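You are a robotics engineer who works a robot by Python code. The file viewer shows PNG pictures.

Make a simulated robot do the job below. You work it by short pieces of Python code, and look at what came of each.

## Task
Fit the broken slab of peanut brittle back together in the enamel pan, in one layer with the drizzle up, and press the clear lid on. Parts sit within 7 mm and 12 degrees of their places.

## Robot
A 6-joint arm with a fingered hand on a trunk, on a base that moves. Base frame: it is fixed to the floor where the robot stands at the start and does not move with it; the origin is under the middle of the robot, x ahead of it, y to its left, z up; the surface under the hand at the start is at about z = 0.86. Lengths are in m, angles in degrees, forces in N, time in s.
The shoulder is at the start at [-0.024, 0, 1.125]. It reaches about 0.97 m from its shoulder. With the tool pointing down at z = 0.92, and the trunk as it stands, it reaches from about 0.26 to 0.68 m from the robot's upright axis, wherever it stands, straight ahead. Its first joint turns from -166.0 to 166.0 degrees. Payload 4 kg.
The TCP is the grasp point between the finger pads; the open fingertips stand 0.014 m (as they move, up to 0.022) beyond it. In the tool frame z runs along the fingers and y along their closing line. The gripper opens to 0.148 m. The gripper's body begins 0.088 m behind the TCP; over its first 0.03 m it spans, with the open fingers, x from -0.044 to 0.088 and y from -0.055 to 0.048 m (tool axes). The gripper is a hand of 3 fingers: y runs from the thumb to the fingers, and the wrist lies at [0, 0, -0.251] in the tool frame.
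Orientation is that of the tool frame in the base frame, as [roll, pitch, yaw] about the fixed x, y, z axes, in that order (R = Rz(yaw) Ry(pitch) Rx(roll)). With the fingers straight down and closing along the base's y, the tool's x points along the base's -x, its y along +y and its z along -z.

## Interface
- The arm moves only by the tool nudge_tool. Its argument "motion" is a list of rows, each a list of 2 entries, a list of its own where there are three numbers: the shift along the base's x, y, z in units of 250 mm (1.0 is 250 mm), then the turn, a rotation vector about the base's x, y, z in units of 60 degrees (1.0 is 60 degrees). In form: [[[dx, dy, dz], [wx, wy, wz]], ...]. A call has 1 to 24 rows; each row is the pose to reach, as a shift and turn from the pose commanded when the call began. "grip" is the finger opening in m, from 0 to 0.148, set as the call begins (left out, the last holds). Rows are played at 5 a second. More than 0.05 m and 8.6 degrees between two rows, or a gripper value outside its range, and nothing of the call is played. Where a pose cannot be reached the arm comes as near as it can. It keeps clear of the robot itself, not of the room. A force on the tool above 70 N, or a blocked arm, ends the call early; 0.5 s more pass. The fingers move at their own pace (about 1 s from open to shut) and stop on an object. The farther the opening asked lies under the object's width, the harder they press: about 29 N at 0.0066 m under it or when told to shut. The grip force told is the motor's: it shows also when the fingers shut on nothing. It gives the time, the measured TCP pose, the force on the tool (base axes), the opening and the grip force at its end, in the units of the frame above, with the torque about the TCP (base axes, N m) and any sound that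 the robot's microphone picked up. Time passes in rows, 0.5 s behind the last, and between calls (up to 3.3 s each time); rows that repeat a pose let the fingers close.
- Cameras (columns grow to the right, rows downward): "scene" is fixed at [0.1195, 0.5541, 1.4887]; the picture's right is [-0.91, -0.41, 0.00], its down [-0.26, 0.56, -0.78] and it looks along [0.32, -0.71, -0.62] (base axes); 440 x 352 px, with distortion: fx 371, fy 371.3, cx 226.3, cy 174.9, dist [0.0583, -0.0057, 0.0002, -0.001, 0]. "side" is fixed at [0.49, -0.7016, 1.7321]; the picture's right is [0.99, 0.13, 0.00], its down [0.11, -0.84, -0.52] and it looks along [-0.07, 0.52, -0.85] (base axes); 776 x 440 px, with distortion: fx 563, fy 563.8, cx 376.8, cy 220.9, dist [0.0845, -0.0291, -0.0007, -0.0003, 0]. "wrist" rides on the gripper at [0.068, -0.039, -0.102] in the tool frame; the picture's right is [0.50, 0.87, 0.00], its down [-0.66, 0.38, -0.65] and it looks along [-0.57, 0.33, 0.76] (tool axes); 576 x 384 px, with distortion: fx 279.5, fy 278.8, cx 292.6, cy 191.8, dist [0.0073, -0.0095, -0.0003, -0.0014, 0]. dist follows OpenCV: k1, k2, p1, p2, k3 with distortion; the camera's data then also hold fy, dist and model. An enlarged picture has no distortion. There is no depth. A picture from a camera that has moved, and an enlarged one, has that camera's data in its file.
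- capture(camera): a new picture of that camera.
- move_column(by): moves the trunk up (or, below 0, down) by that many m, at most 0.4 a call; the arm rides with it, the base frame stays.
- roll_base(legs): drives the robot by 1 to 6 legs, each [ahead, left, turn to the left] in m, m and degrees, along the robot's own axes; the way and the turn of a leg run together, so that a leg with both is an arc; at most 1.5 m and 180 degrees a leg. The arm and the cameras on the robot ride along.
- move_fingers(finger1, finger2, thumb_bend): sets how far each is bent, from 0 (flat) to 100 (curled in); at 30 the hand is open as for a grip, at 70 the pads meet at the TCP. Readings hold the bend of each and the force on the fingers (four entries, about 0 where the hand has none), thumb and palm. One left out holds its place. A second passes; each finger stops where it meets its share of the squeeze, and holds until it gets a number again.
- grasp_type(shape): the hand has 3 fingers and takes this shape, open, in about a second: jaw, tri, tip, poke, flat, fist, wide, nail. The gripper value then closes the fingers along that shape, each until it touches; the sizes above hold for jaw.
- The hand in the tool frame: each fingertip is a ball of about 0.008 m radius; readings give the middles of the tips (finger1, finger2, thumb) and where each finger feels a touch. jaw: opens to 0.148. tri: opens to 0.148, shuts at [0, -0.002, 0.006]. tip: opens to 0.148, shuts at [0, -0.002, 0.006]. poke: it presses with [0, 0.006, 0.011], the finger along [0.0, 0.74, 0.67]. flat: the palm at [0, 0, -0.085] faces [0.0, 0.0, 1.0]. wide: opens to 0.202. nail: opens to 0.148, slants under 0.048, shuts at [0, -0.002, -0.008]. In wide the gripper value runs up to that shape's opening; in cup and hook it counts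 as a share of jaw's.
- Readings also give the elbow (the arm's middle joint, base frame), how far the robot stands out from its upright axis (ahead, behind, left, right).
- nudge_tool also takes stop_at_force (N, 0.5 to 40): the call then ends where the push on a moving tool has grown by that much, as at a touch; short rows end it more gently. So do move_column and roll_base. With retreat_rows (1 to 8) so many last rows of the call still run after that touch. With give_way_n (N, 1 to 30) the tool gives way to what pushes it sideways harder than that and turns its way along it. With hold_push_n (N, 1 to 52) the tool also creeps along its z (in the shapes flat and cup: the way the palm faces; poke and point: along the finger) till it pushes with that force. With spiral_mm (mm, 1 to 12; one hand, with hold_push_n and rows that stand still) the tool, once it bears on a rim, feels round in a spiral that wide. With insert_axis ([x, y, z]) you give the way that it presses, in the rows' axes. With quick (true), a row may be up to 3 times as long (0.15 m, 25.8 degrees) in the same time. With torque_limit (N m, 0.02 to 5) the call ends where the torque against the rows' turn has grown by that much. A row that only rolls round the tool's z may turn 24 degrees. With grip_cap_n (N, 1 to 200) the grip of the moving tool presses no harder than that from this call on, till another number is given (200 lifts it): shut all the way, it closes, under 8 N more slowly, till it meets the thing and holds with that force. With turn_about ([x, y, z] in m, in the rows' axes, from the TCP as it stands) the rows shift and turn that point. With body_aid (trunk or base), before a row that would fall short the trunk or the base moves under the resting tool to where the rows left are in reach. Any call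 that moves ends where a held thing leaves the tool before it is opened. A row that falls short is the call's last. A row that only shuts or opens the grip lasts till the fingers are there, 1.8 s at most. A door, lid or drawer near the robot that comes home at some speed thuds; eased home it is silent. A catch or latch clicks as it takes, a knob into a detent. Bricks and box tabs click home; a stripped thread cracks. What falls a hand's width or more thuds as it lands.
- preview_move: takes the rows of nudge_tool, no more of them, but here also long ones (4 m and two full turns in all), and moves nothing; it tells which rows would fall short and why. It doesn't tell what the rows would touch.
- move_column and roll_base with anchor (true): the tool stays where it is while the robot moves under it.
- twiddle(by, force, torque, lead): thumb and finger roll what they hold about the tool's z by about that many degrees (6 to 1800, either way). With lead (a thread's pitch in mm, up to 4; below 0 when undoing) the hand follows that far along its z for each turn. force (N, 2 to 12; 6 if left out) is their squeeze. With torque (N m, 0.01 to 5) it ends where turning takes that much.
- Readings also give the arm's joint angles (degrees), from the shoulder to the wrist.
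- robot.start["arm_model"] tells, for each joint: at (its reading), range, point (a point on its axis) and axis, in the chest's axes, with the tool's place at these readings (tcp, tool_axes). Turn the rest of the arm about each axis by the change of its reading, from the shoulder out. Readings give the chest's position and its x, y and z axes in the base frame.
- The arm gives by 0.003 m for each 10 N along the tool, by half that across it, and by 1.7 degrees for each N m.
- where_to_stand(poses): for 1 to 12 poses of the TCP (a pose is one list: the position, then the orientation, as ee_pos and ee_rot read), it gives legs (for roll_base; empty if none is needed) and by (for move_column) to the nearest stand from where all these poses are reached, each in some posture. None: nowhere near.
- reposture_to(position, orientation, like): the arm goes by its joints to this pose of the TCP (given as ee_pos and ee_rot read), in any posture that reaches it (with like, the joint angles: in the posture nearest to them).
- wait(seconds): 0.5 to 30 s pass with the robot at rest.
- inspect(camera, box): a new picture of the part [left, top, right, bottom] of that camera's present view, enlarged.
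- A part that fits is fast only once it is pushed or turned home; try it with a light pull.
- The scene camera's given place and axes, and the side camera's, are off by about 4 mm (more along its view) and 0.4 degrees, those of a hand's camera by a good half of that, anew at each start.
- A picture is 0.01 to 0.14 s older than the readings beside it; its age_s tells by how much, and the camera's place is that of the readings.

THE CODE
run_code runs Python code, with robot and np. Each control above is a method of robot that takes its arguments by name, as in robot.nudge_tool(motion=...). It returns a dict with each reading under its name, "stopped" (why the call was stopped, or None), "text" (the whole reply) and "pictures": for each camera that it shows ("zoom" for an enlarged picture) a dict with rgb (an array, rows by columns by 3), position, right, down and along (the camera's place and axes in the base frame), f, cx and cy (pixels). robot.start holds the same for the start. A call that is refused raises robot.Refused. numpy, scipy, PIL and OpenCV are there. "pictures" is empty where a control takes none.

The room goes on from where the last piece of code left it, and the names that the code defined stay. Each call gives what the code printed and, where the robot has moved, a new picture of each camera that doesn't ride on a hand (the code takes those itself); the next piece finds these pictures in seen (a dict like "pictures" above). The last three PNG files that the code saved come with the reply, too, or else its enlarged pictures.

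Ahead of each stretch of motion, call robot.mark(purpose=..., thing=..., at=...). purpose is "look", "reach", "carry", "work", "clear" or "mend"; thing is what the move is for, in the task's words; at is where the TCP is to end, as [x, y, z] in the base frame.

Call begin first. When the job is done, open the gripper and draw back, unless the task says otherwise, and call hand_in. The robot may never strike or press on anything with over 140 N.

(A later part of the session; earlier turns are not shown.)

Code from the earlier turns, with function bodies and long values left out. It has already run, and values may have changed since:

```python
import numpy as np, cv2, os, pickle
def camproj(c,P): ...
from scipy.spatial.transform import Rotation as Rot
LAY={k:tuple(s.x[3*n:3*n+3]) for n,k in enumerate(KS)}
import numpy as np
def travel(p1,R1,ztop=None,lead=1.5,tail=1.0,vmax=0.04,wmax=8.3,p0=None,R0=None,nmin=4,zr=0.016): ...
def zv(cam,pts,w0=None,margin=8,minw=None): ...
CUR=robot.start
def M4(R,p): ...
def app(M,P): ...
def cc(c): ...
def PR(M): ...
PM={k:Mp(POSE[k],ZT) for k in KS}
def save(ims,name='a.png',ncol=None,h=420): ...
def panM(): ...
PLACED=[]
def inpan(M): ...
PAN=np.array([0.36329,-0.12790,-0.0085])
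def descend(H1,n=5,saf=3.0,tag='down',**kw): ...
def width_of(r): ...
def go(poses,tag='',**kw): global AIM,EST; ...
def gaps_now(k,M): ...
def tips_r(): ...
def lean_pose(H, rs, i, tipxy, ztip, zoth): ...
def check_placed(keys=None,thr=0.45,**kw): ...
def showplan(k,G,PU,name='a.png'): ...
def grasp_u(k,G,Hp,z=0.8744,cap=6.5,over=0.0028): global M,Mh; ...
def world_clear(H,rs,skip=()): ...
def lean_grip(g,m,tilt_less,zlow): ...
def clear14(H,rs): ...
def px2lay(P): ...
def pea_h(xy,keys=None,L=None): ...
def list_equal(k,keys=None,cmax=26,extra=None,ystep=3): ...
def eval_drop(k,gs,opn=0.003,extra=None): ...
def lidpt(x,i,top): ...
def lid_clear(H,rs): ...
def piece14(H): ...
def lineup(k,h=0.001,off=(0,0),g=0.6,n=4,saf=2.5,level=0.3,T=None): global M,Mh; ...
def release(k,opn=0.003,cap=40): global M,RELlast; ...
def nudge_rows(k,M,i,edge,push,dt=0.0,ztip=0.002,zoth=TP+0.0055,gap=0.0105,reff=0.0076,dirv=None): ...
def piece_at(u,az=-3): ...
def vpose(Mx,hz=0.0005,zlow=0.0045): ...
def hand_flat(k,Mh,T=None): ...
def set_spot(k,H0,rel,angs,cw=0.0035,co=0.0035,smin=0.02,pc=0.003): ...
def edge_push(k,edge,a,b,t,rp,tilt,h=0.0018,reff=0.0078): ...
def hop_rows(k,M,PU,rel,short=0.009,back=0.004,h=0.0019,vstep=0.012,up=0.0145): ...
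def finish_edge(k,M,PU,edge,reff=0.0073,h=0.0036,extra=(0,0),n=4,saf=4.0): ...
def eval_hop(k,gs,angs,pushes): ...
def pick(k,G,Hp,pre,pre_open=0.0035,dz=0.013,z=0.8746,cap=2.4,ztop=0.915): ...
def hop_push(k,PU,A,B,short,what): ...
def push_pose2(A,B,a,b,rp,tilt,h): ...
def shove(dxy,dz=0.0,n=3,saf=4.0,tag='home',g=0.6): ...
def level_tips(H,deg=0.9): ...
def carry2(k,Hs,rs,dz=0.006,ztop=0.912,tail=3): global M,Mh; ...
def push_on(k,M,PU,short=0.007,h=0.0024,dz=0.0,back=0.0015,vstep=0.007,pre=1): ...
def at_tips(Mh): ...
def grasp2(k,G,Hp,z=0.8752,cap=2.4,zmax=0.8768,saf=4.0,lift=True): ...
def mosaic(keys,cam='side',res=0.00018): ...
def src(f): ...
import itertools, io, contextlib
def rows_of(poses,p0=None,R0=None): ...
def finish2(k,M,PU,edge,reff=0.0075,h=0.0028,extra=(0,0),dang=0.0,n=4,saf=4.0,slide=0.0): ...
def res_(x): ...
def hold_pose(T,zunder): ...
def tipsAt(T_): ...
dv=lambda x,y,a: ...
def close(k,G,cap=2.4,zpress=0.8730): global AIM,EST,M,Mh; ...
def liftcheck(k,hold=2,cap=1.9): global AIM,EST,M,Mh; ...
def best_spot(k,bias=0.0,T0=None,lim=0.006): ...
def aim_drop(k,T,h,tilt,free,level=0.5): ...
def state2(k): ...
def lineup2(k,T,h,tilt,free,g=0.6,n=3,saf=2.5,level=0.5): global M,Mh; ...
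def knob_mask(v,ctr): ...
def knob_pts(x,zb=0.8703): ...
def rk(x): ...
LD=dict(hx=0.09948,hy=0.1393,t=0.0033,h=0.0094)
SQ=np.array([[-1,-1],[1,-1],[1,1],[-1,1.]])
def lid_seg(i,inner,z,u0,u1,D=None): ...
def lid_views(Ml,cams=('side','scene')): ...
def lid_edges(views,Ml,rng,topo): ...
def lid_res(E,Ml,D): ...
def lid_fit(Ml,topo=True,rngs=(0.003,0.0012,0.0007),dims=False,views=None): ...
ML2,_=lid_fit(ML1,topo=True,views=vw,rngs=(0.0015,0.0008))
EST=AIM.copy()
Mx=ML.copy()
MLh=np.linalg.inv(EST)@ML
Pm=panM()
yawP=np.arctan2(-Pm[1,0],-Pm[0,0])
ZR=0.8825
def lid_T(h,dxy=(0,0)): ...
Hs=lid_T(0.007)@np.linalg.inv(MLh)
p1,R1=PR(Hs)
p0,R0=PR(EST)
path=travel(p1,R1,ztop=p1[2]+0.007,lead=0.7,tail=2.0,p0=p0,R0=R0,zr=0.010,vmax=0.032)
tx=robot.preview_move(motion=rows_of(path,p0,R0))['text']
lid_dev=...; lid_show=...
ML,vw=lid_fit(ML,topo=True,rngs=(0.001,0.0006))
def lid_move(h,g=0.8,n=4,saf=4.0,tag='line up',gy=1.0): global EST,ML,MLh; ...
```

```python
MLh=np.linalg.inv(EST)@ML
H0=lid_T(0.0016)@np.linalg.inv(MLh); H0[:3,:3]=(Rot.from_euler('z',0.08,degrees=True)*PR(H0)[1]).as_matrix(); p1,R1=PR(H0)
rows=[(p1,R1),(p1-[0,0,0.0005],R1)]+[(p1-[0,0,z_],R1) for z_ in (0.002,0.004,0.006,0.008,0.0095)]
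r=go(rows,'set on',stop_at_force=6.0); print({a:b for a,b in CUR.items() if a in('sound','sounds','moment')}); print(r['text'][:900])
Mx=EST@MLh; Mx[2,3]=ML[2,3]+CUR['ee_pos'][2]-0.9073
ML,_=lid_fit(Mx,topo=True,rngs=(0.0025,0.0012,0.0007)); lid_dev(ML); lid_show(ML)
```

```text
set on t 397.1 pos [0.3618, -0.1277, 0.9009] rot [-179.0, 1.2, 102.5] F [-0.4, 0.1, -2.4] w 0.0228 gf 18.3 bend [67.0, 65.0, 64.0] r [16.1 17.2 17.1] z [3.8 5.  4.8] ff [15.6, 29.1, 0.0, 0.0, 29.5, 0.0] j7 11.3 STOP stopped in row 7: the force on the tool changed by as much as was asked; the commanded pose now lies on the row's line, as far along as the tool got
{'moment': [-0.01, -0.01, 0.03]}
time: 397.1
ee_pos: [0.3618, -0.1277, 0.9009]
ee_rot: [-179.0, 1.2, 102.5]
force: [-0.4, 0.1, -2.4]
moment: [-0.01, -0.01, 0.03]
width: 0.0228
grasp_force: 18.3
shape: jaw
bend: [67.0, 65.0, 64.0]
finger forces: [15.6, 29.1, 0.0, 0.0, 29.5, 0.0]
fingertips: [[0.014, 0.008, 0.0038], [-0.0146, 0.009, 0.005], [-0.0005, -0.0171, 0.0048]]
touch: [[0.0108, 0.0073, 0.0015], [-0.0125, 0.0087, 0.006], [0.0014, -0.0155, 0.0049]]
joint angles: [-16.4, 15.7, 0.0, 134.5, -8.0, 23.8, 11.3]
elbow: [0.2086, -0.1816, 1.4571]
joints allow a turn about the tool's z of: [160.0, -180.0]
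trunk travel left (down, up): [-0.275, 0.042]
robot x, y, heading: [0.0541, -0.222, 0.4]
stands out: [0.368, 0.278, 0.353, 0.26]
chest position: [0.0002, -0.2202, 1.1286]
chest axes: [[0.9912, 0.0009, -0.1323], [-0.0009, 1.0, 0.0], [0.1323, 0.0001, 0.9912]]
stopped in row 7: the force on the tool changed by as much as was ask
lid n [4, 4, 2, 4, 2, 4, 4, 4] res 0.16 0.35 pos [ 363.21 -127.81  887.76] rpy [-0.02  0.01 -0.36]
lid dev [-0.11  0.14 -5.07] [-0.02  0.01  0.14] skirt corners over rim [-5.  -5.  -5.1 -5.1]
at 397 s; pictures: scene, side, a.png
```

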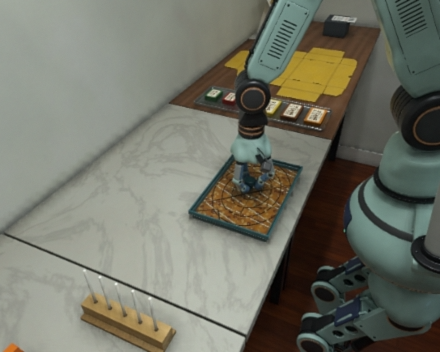

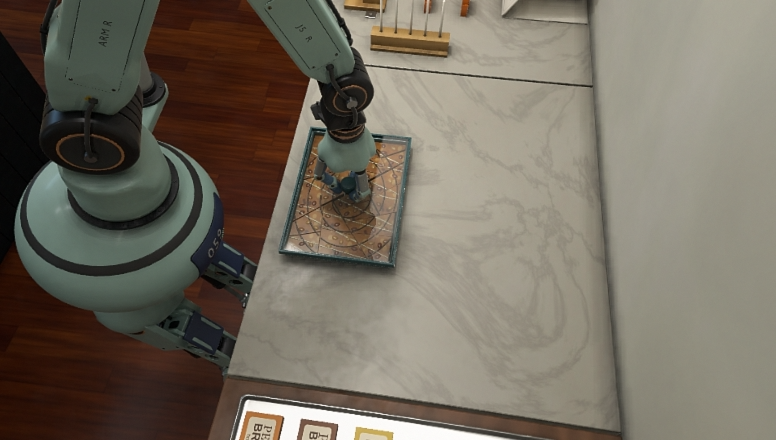

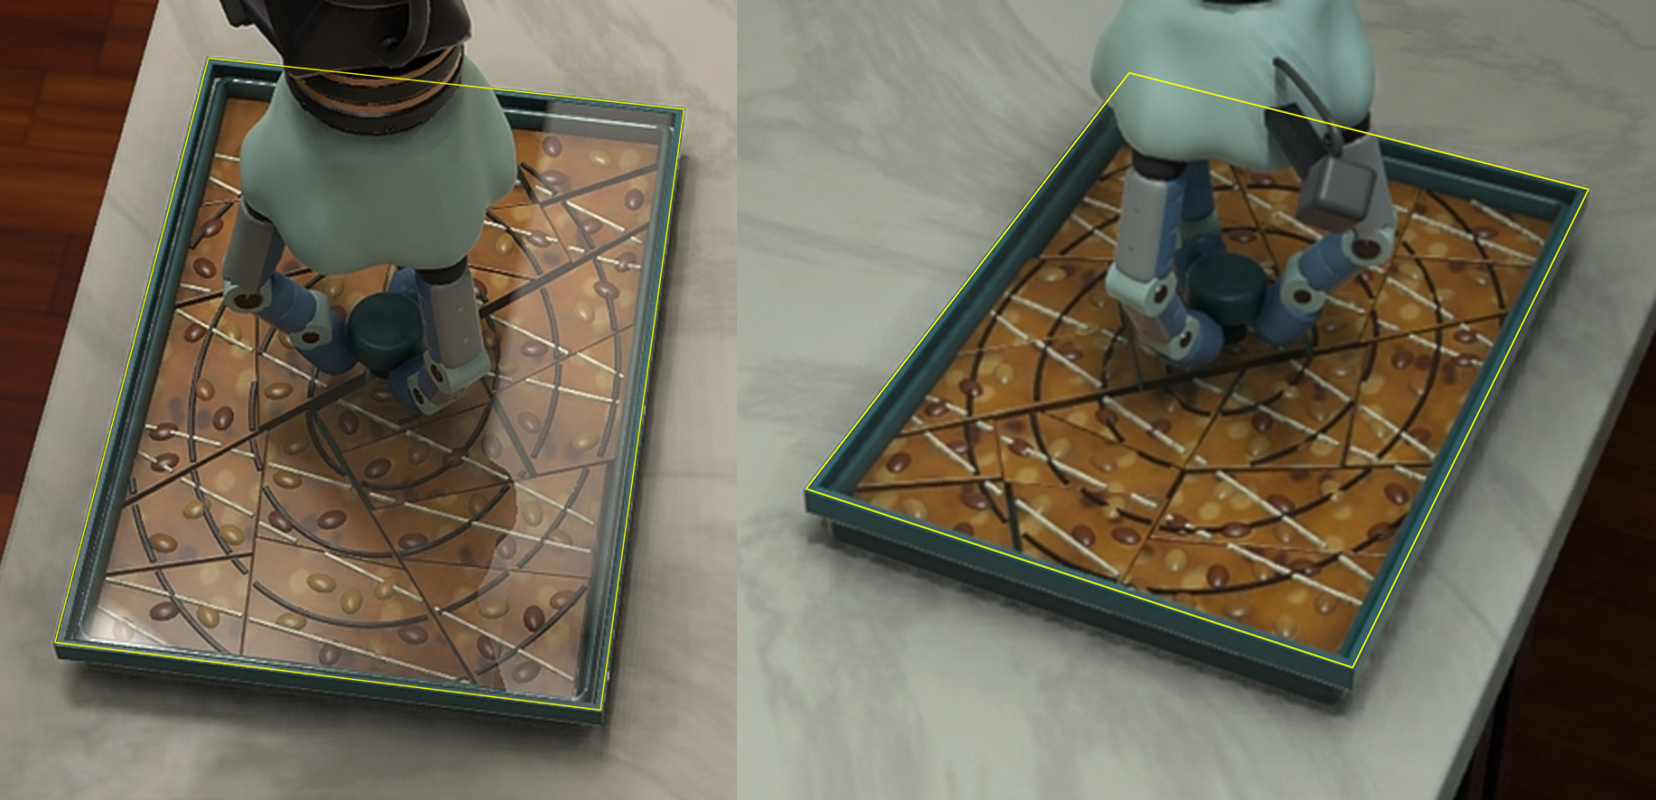

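```python
p0,R0=PR(EST); zread0=CUR['ee_pos'][2]; ML5=ML.copy()
robot.mark(purpose='work',thing='press the clear lid home',at=[float(p0[0]),float(p0[1]),float(p0[2]-0.002)])
rows=[(p0-[0,0,z_],R0) for z_ in (0.002,0.004,0.006,0.008,0.0095,0.0105,0.0105,0.0105)]
r=go(rows,'press',stop_at_force=32); print(r['text'][:260]); print([ (a,b) for a,b in r.items() if 'sound' in a or 'hear' in a or 'mean' in a]); print(r['text'][-400:])
Mx=ML.copy(); Mx[2,3]+=CUR['ee_pos'][2]-zread0
ML,_=lid_fit(Mx,topo=True,rngs=(0.0025,0.0012,0.0007)); lid_dev(ML)
```

```text
press t 398.9 pos [0.3608, -0.1288, 0.8985] rot [-179.2, 1.1, 102.3] F [-1.1, 3.3, 27.1] w 0.024 gf 18.6 bend [67.0, 66.0, 64.0] r [16.1 17.6 16.7] z [3.8 3.8 4.4] ff [25.6, 36.3, 0.0, 0.0, 37.5, 0.0] j7 11.2  heard: snap
time: 398.9
ee_pos: [0.3608, -0.1288, 0.8985]
ee_rot: [-179.2, 1.1, 102.3]
force: [-1.1, 3.3, 27.1]
mean force: [-0.75, 2.38, 27.22]
moment: [0.06, 0.07, -0.12]
width: 0.024
grasp_force: 18.6
shape: jaw
bend: [67.0, 66.0, 64.0]
finger forces: [25.6, 36.3, 0.0,
[('mean force', [-0.75, 2.38, 27.22]), ('heard', 'snap')]
6.3, 16.0, 0.0, 134.5, -7.9, 23.2, 11.2]
elbow: [0.207, -0.1795, 1.4533]
joints allow a turn about the tool's z of: [160.0, -180.0]
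trunk travel left (down, up): [-0.275, 0.042]
robot x, y, heading: [0.0541, -0.222, 0.4]
stands out: [0.367, 0.279, 0.353, 0.26]
chest position: [-0.0017, -0.2218, 1.1294]
chest axes: [[0.9914, 0.001, -0.1312], [-0.001, 1.0, 0.0], [0.1312, 0.0001, 0.9914]]
heard: snap
lid n [4, 4, 2, 4, 2, 4, 4, 4] res 0.11 0.26 pos [ 363.21 -127.86  886.5 ] rpy [ 0.   -0.05 -0.34]
lid dev [-0.1   0.1  -6.33] [ 0.   -0.05  0.15] skirt corners over rim [-6.4 -6.3 -6.2 -6.4]
at 399 s; pictures: scene, side, 3781_zoom.png, 3782_zoom.png, 3783_zoom.png
```

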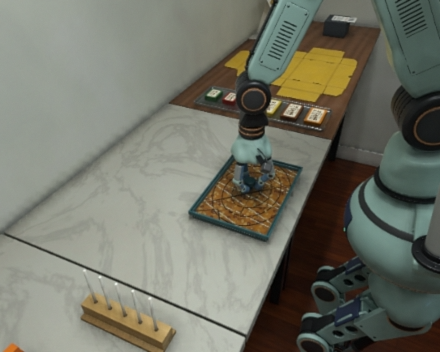

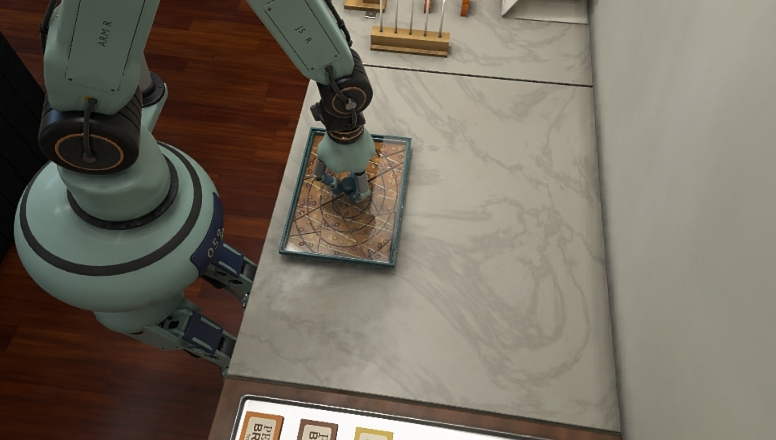

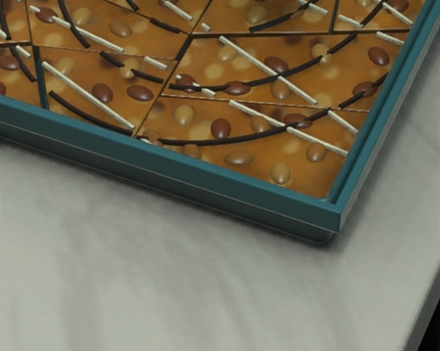

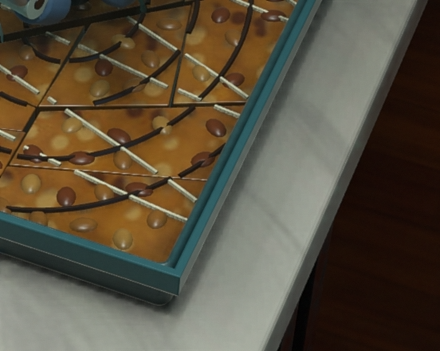

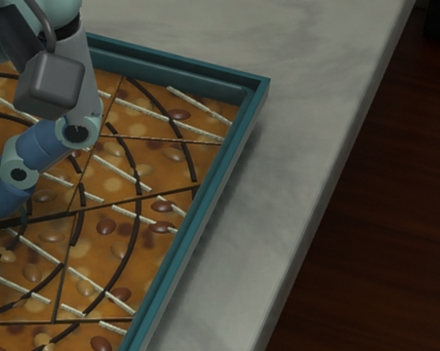

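```python
ML6=ML.copy(); robot.mark(purpose='work',thing='check the clear lid with a light pull',at=[float(p0[0]),float(p0[1]),float(p0[2])])
rows=[(p0-[0,0,z_],R0) for z_ in (0.008,0.005,0.0025,0.0008,-0.0002,-0.0002,-0.0002,-0.0002)]
r=go(rows,'pull'); print(r.get('mean force'),r.get('heard'))
ML,_=lid_fit(ML6,topo=True,rngs=(0.0025,0.0012,0.0007)); lid_dev(ML)
```

```text
pull t 400.5 pos [0.3605, -0.1288, 0.8988] rot [-179.2, 1.1, 102.4] F [1.5, 1.1, -8.1] w 0.0232 gf 17.5 bend [66.0, 66.0, 64.0] r [16.3 16.8 15.9] z [4.4 5.2 4.8] ff [20.6, 30.6, 0.0, 0.0, 24.4, 0.1] j7 11.4 
[1.23, 1.09, -6.92] None
lid n [4, 4, 2, 4, 2, 4, 4, 4] res 0.11 0.26 pos [ 363.21 -127.88  886.5 ] rpy [-0.01 -0.06 -0.35]
lid dev [-0.1   0.07 -6.33] [-0.01 -0.06  0.15] skirt corners over rim [-6.4 -6.2 -6.3 -6.5]
at 401 s; pictures: scene, side, 3799_zoom.png, 3800_zoom.png, 3801_zoom.png
```

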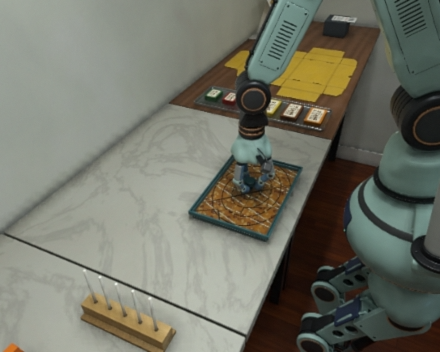

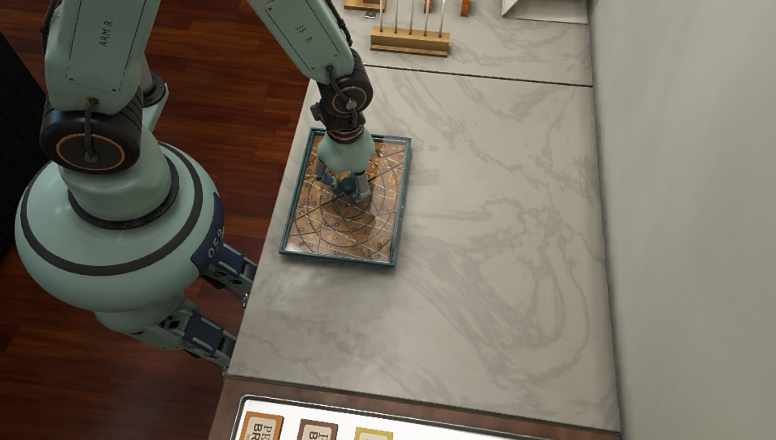

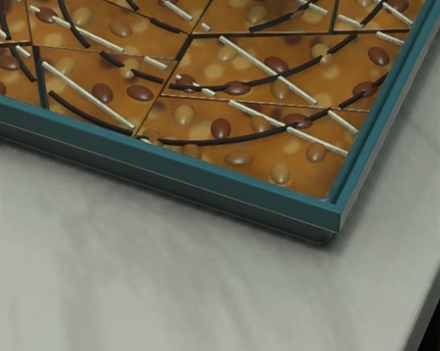

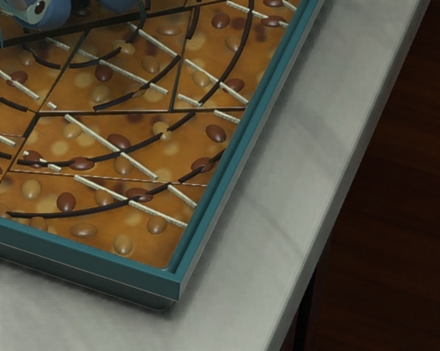

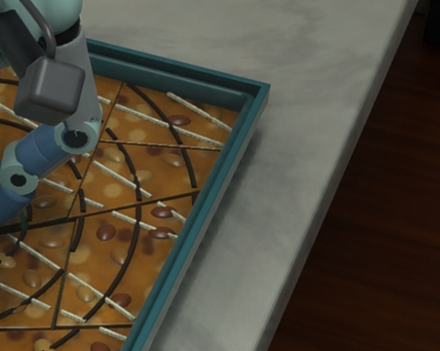

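```python
pa,Ra=PR(EST); pe=np.array([0.50,-0.125,1.03])
robot.mark(purpose='clear',thing='clear lid',at=[float(x) for x in pe])
go([(pa,Ra)]*2,'open',grip=width_of(0.036),grip_cap_n=40); print(CUR.get('touch'),np.round(tips_r()*1000,1))
if tips_r().min()>0.030:
    up=[(pa+[0,0,z_],Ra) for z_ in (0.005,0.016,0.032,0.05)]; c0=up[-1][0]; c1=c0+[0,0,0.06]
    up+=[((1-q_)**2*c0+2*q_*(1-q_)*c1+q_**2*pe,Ra) for q_ in (0.17,0.35,0.53,0.7,0.85,0.96,1.0)]
    tx=robot.preview_move(motion=rows_of(up,pa,Ra))['text']; print(tx[:60])
    if tx.startswith('every'): go(up,'away')
ML,_=lid_fit(ML6,topo=True,rngs=(0.0025,0.0012,0.0007)); lid_dev(ML)
P_=app(ML,np.array([[a*0.105,b*0.145,z_] for a in(-1,1) for b in(-1,1) for z_ in(0.02,-0.03)])); save([zv('side',P_)['rgb'],zv('scene',P_)['rgb']],'a.png',h=640)
```

```text
open t 403.4 pos [0.3619, -0.1285, 0.9012] rot [-179.6, 0.7, 102.5] F [0.5, 2.5, 8.3] w 0.0584 gf 0.1 bend [52.0, 55.0, 54.0] r [40.2 36.6 34.9] z [7.  5.9 5.7] ff [7.6, 0.0, 0.0, 0.0, 0.1, 0.0] j7 10.0 
[[0.0341, 0.0223, 0.0161], None, None] [40.2 36.6 34.9]
every row is in reach
fingertips at the last pose, as now be
away t 406.1 pos [0.4964, -0.1268, 1.0325] rot [-179.1, 1.1, 102.5] F [0.2, 1.0, -0.1] w 0.0572 gf 0.1 bend [55.0, 55.0, 54.0] r [36.4 36.6 34.9] z [5.7 5.9 5.7] ff [0.0, 0.0, 0.1, 0.1, 0.0, 0.0] j7 2.0 
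lid n [4, 4, 3, 4, 4, 4, 4, 4] res 0.1 0.31 pos [ 363.18 -127.8   886.46] rpy [ 0.03 -0.06 -0.32]
lid dev [-0.14  0.16 -6.36] [ 0.03 -0.06  0.18] skirt corners over rim [-6.5 -6.3 -6.2 -6.4]
at 406 s; pictures: scene, side, a.png
```

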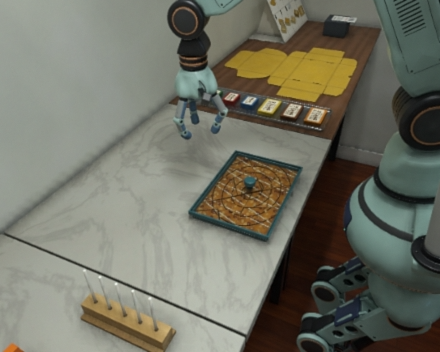

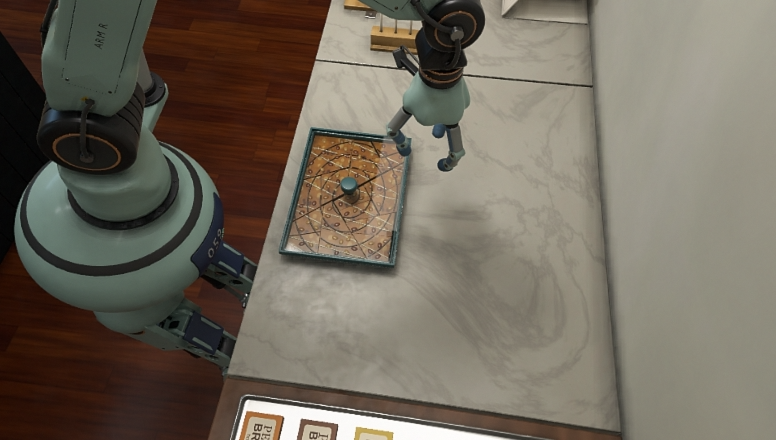

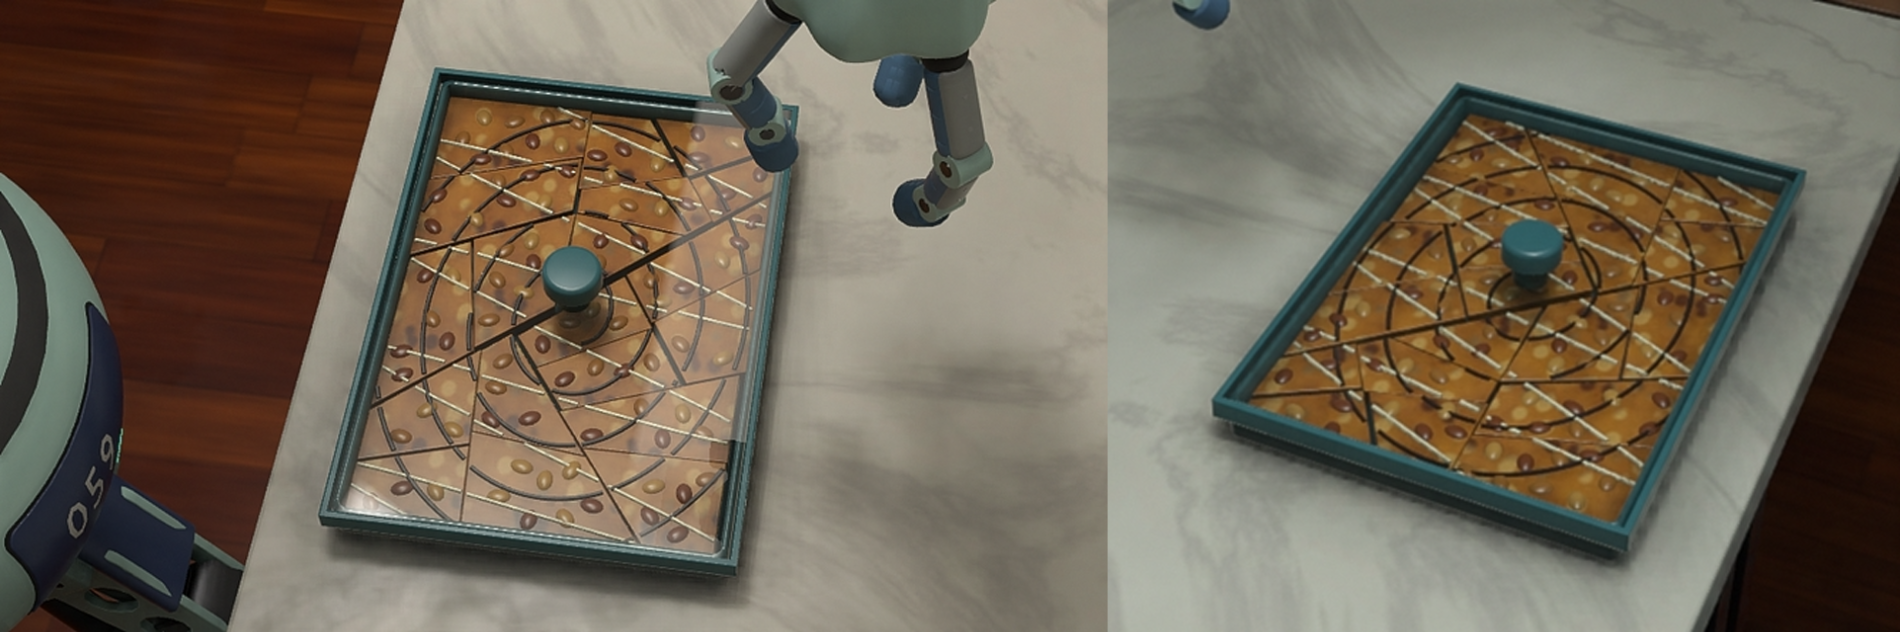

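```python
old={o_:PM[o_].copy() for o_ in PLACED}; P0_=panM().copy(); buf=io.StringIO()
with contextlib.redirect_stdout(buf): check_placed(name='b.png',thr=0.0)
print(buf.getvalue().splitlines()[0])
ch=[np.linalg.norm((PM[o_]-old[o_])[:2,3])*1000 for o_ in PLACED]; off=[np.linalg.norm(np.array(inpan(PM[o_])[1:])-LAY[o_][1:])*1000 for o_ in PLACED]; an_=[abs((np.degrees(inpan(PM[o_])[0]-LAY[o_][0])+180)%360-180) for o_ in PLACED]
print(len(PLACED),'max change',round(max(ch),2),'max offset',round(max(off),1),'max angle',round(max(an_),1))
```

```text
pan: n 29 sides [0, 1, 2, 3] res 0.132 moved [-0.01  0.03 -0.01] []
19 max change 0.48 max offset 3.1 max angle 1.4
at 406 s; pictures: b.png
```

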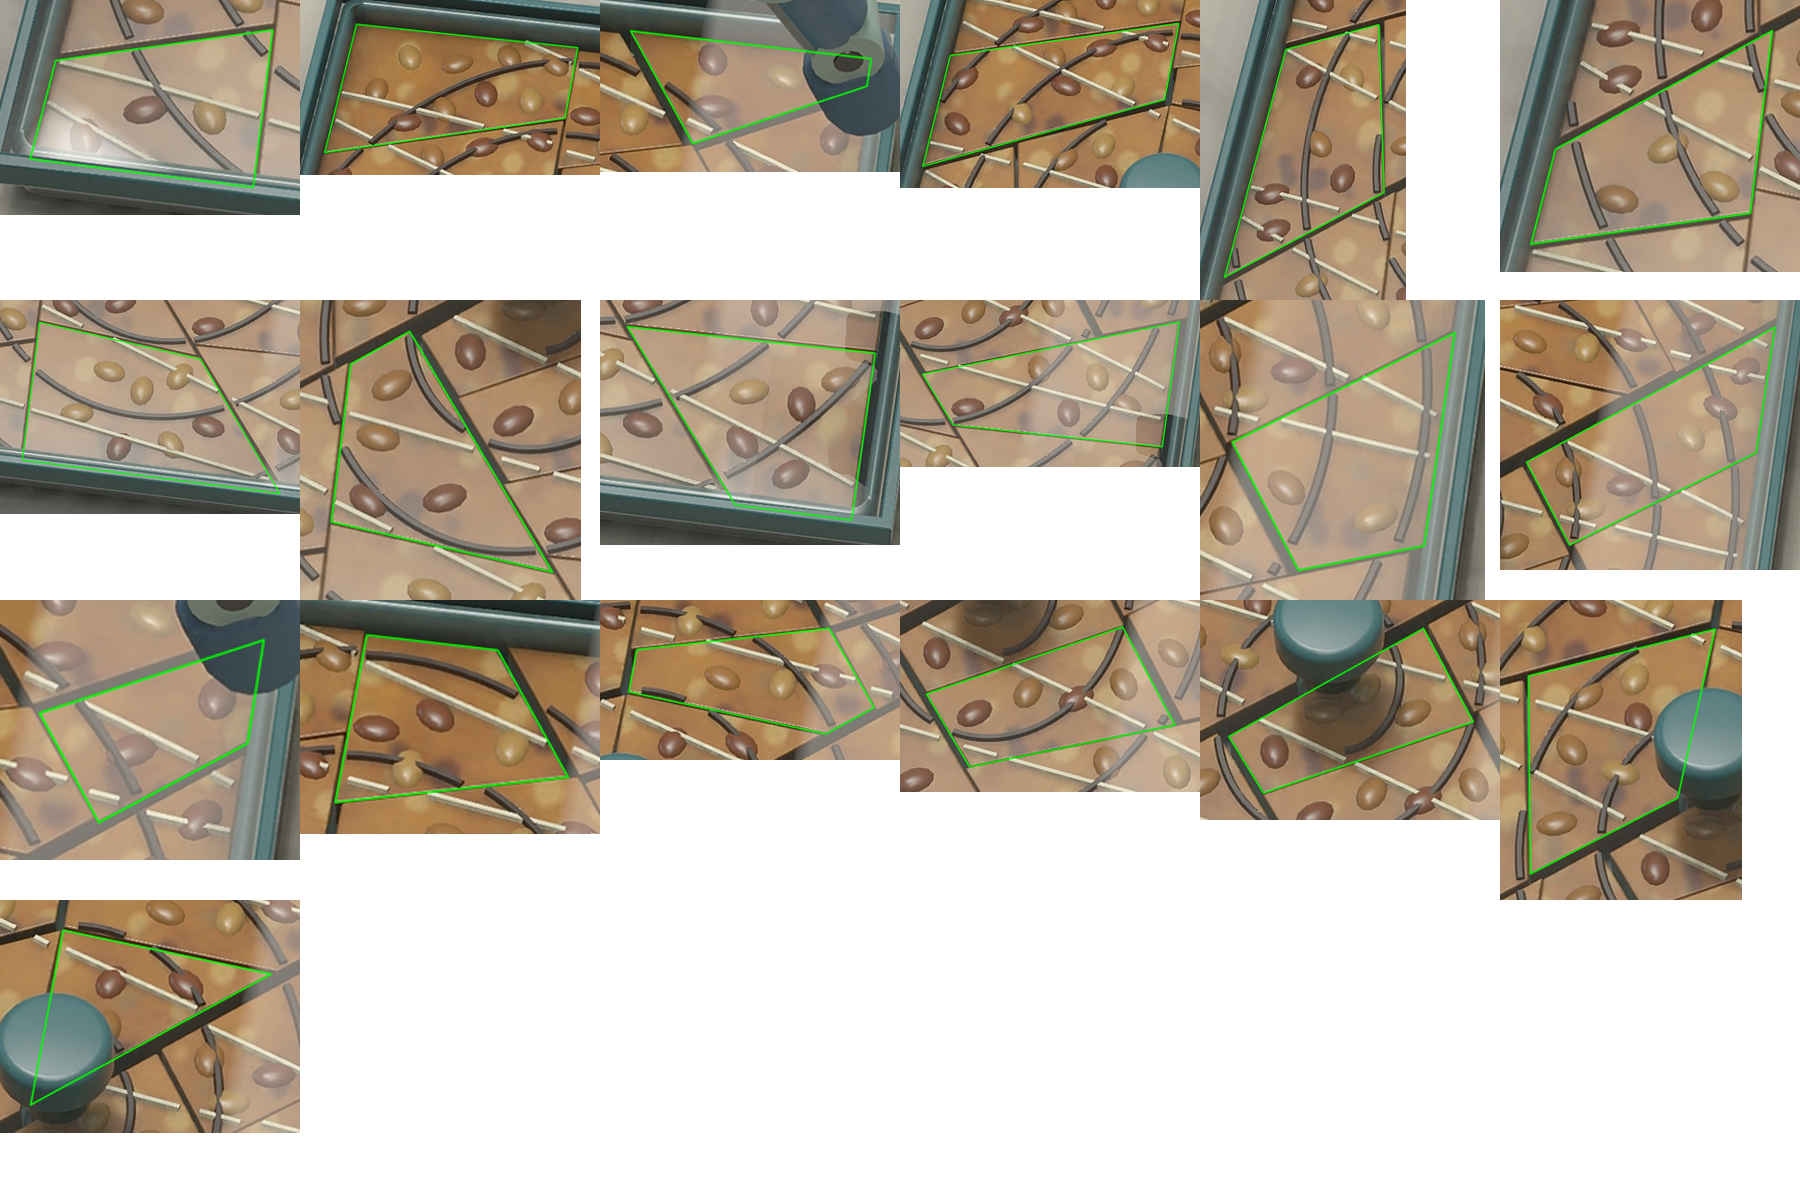

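Request:
hand_in()

```text
Handed in.
```

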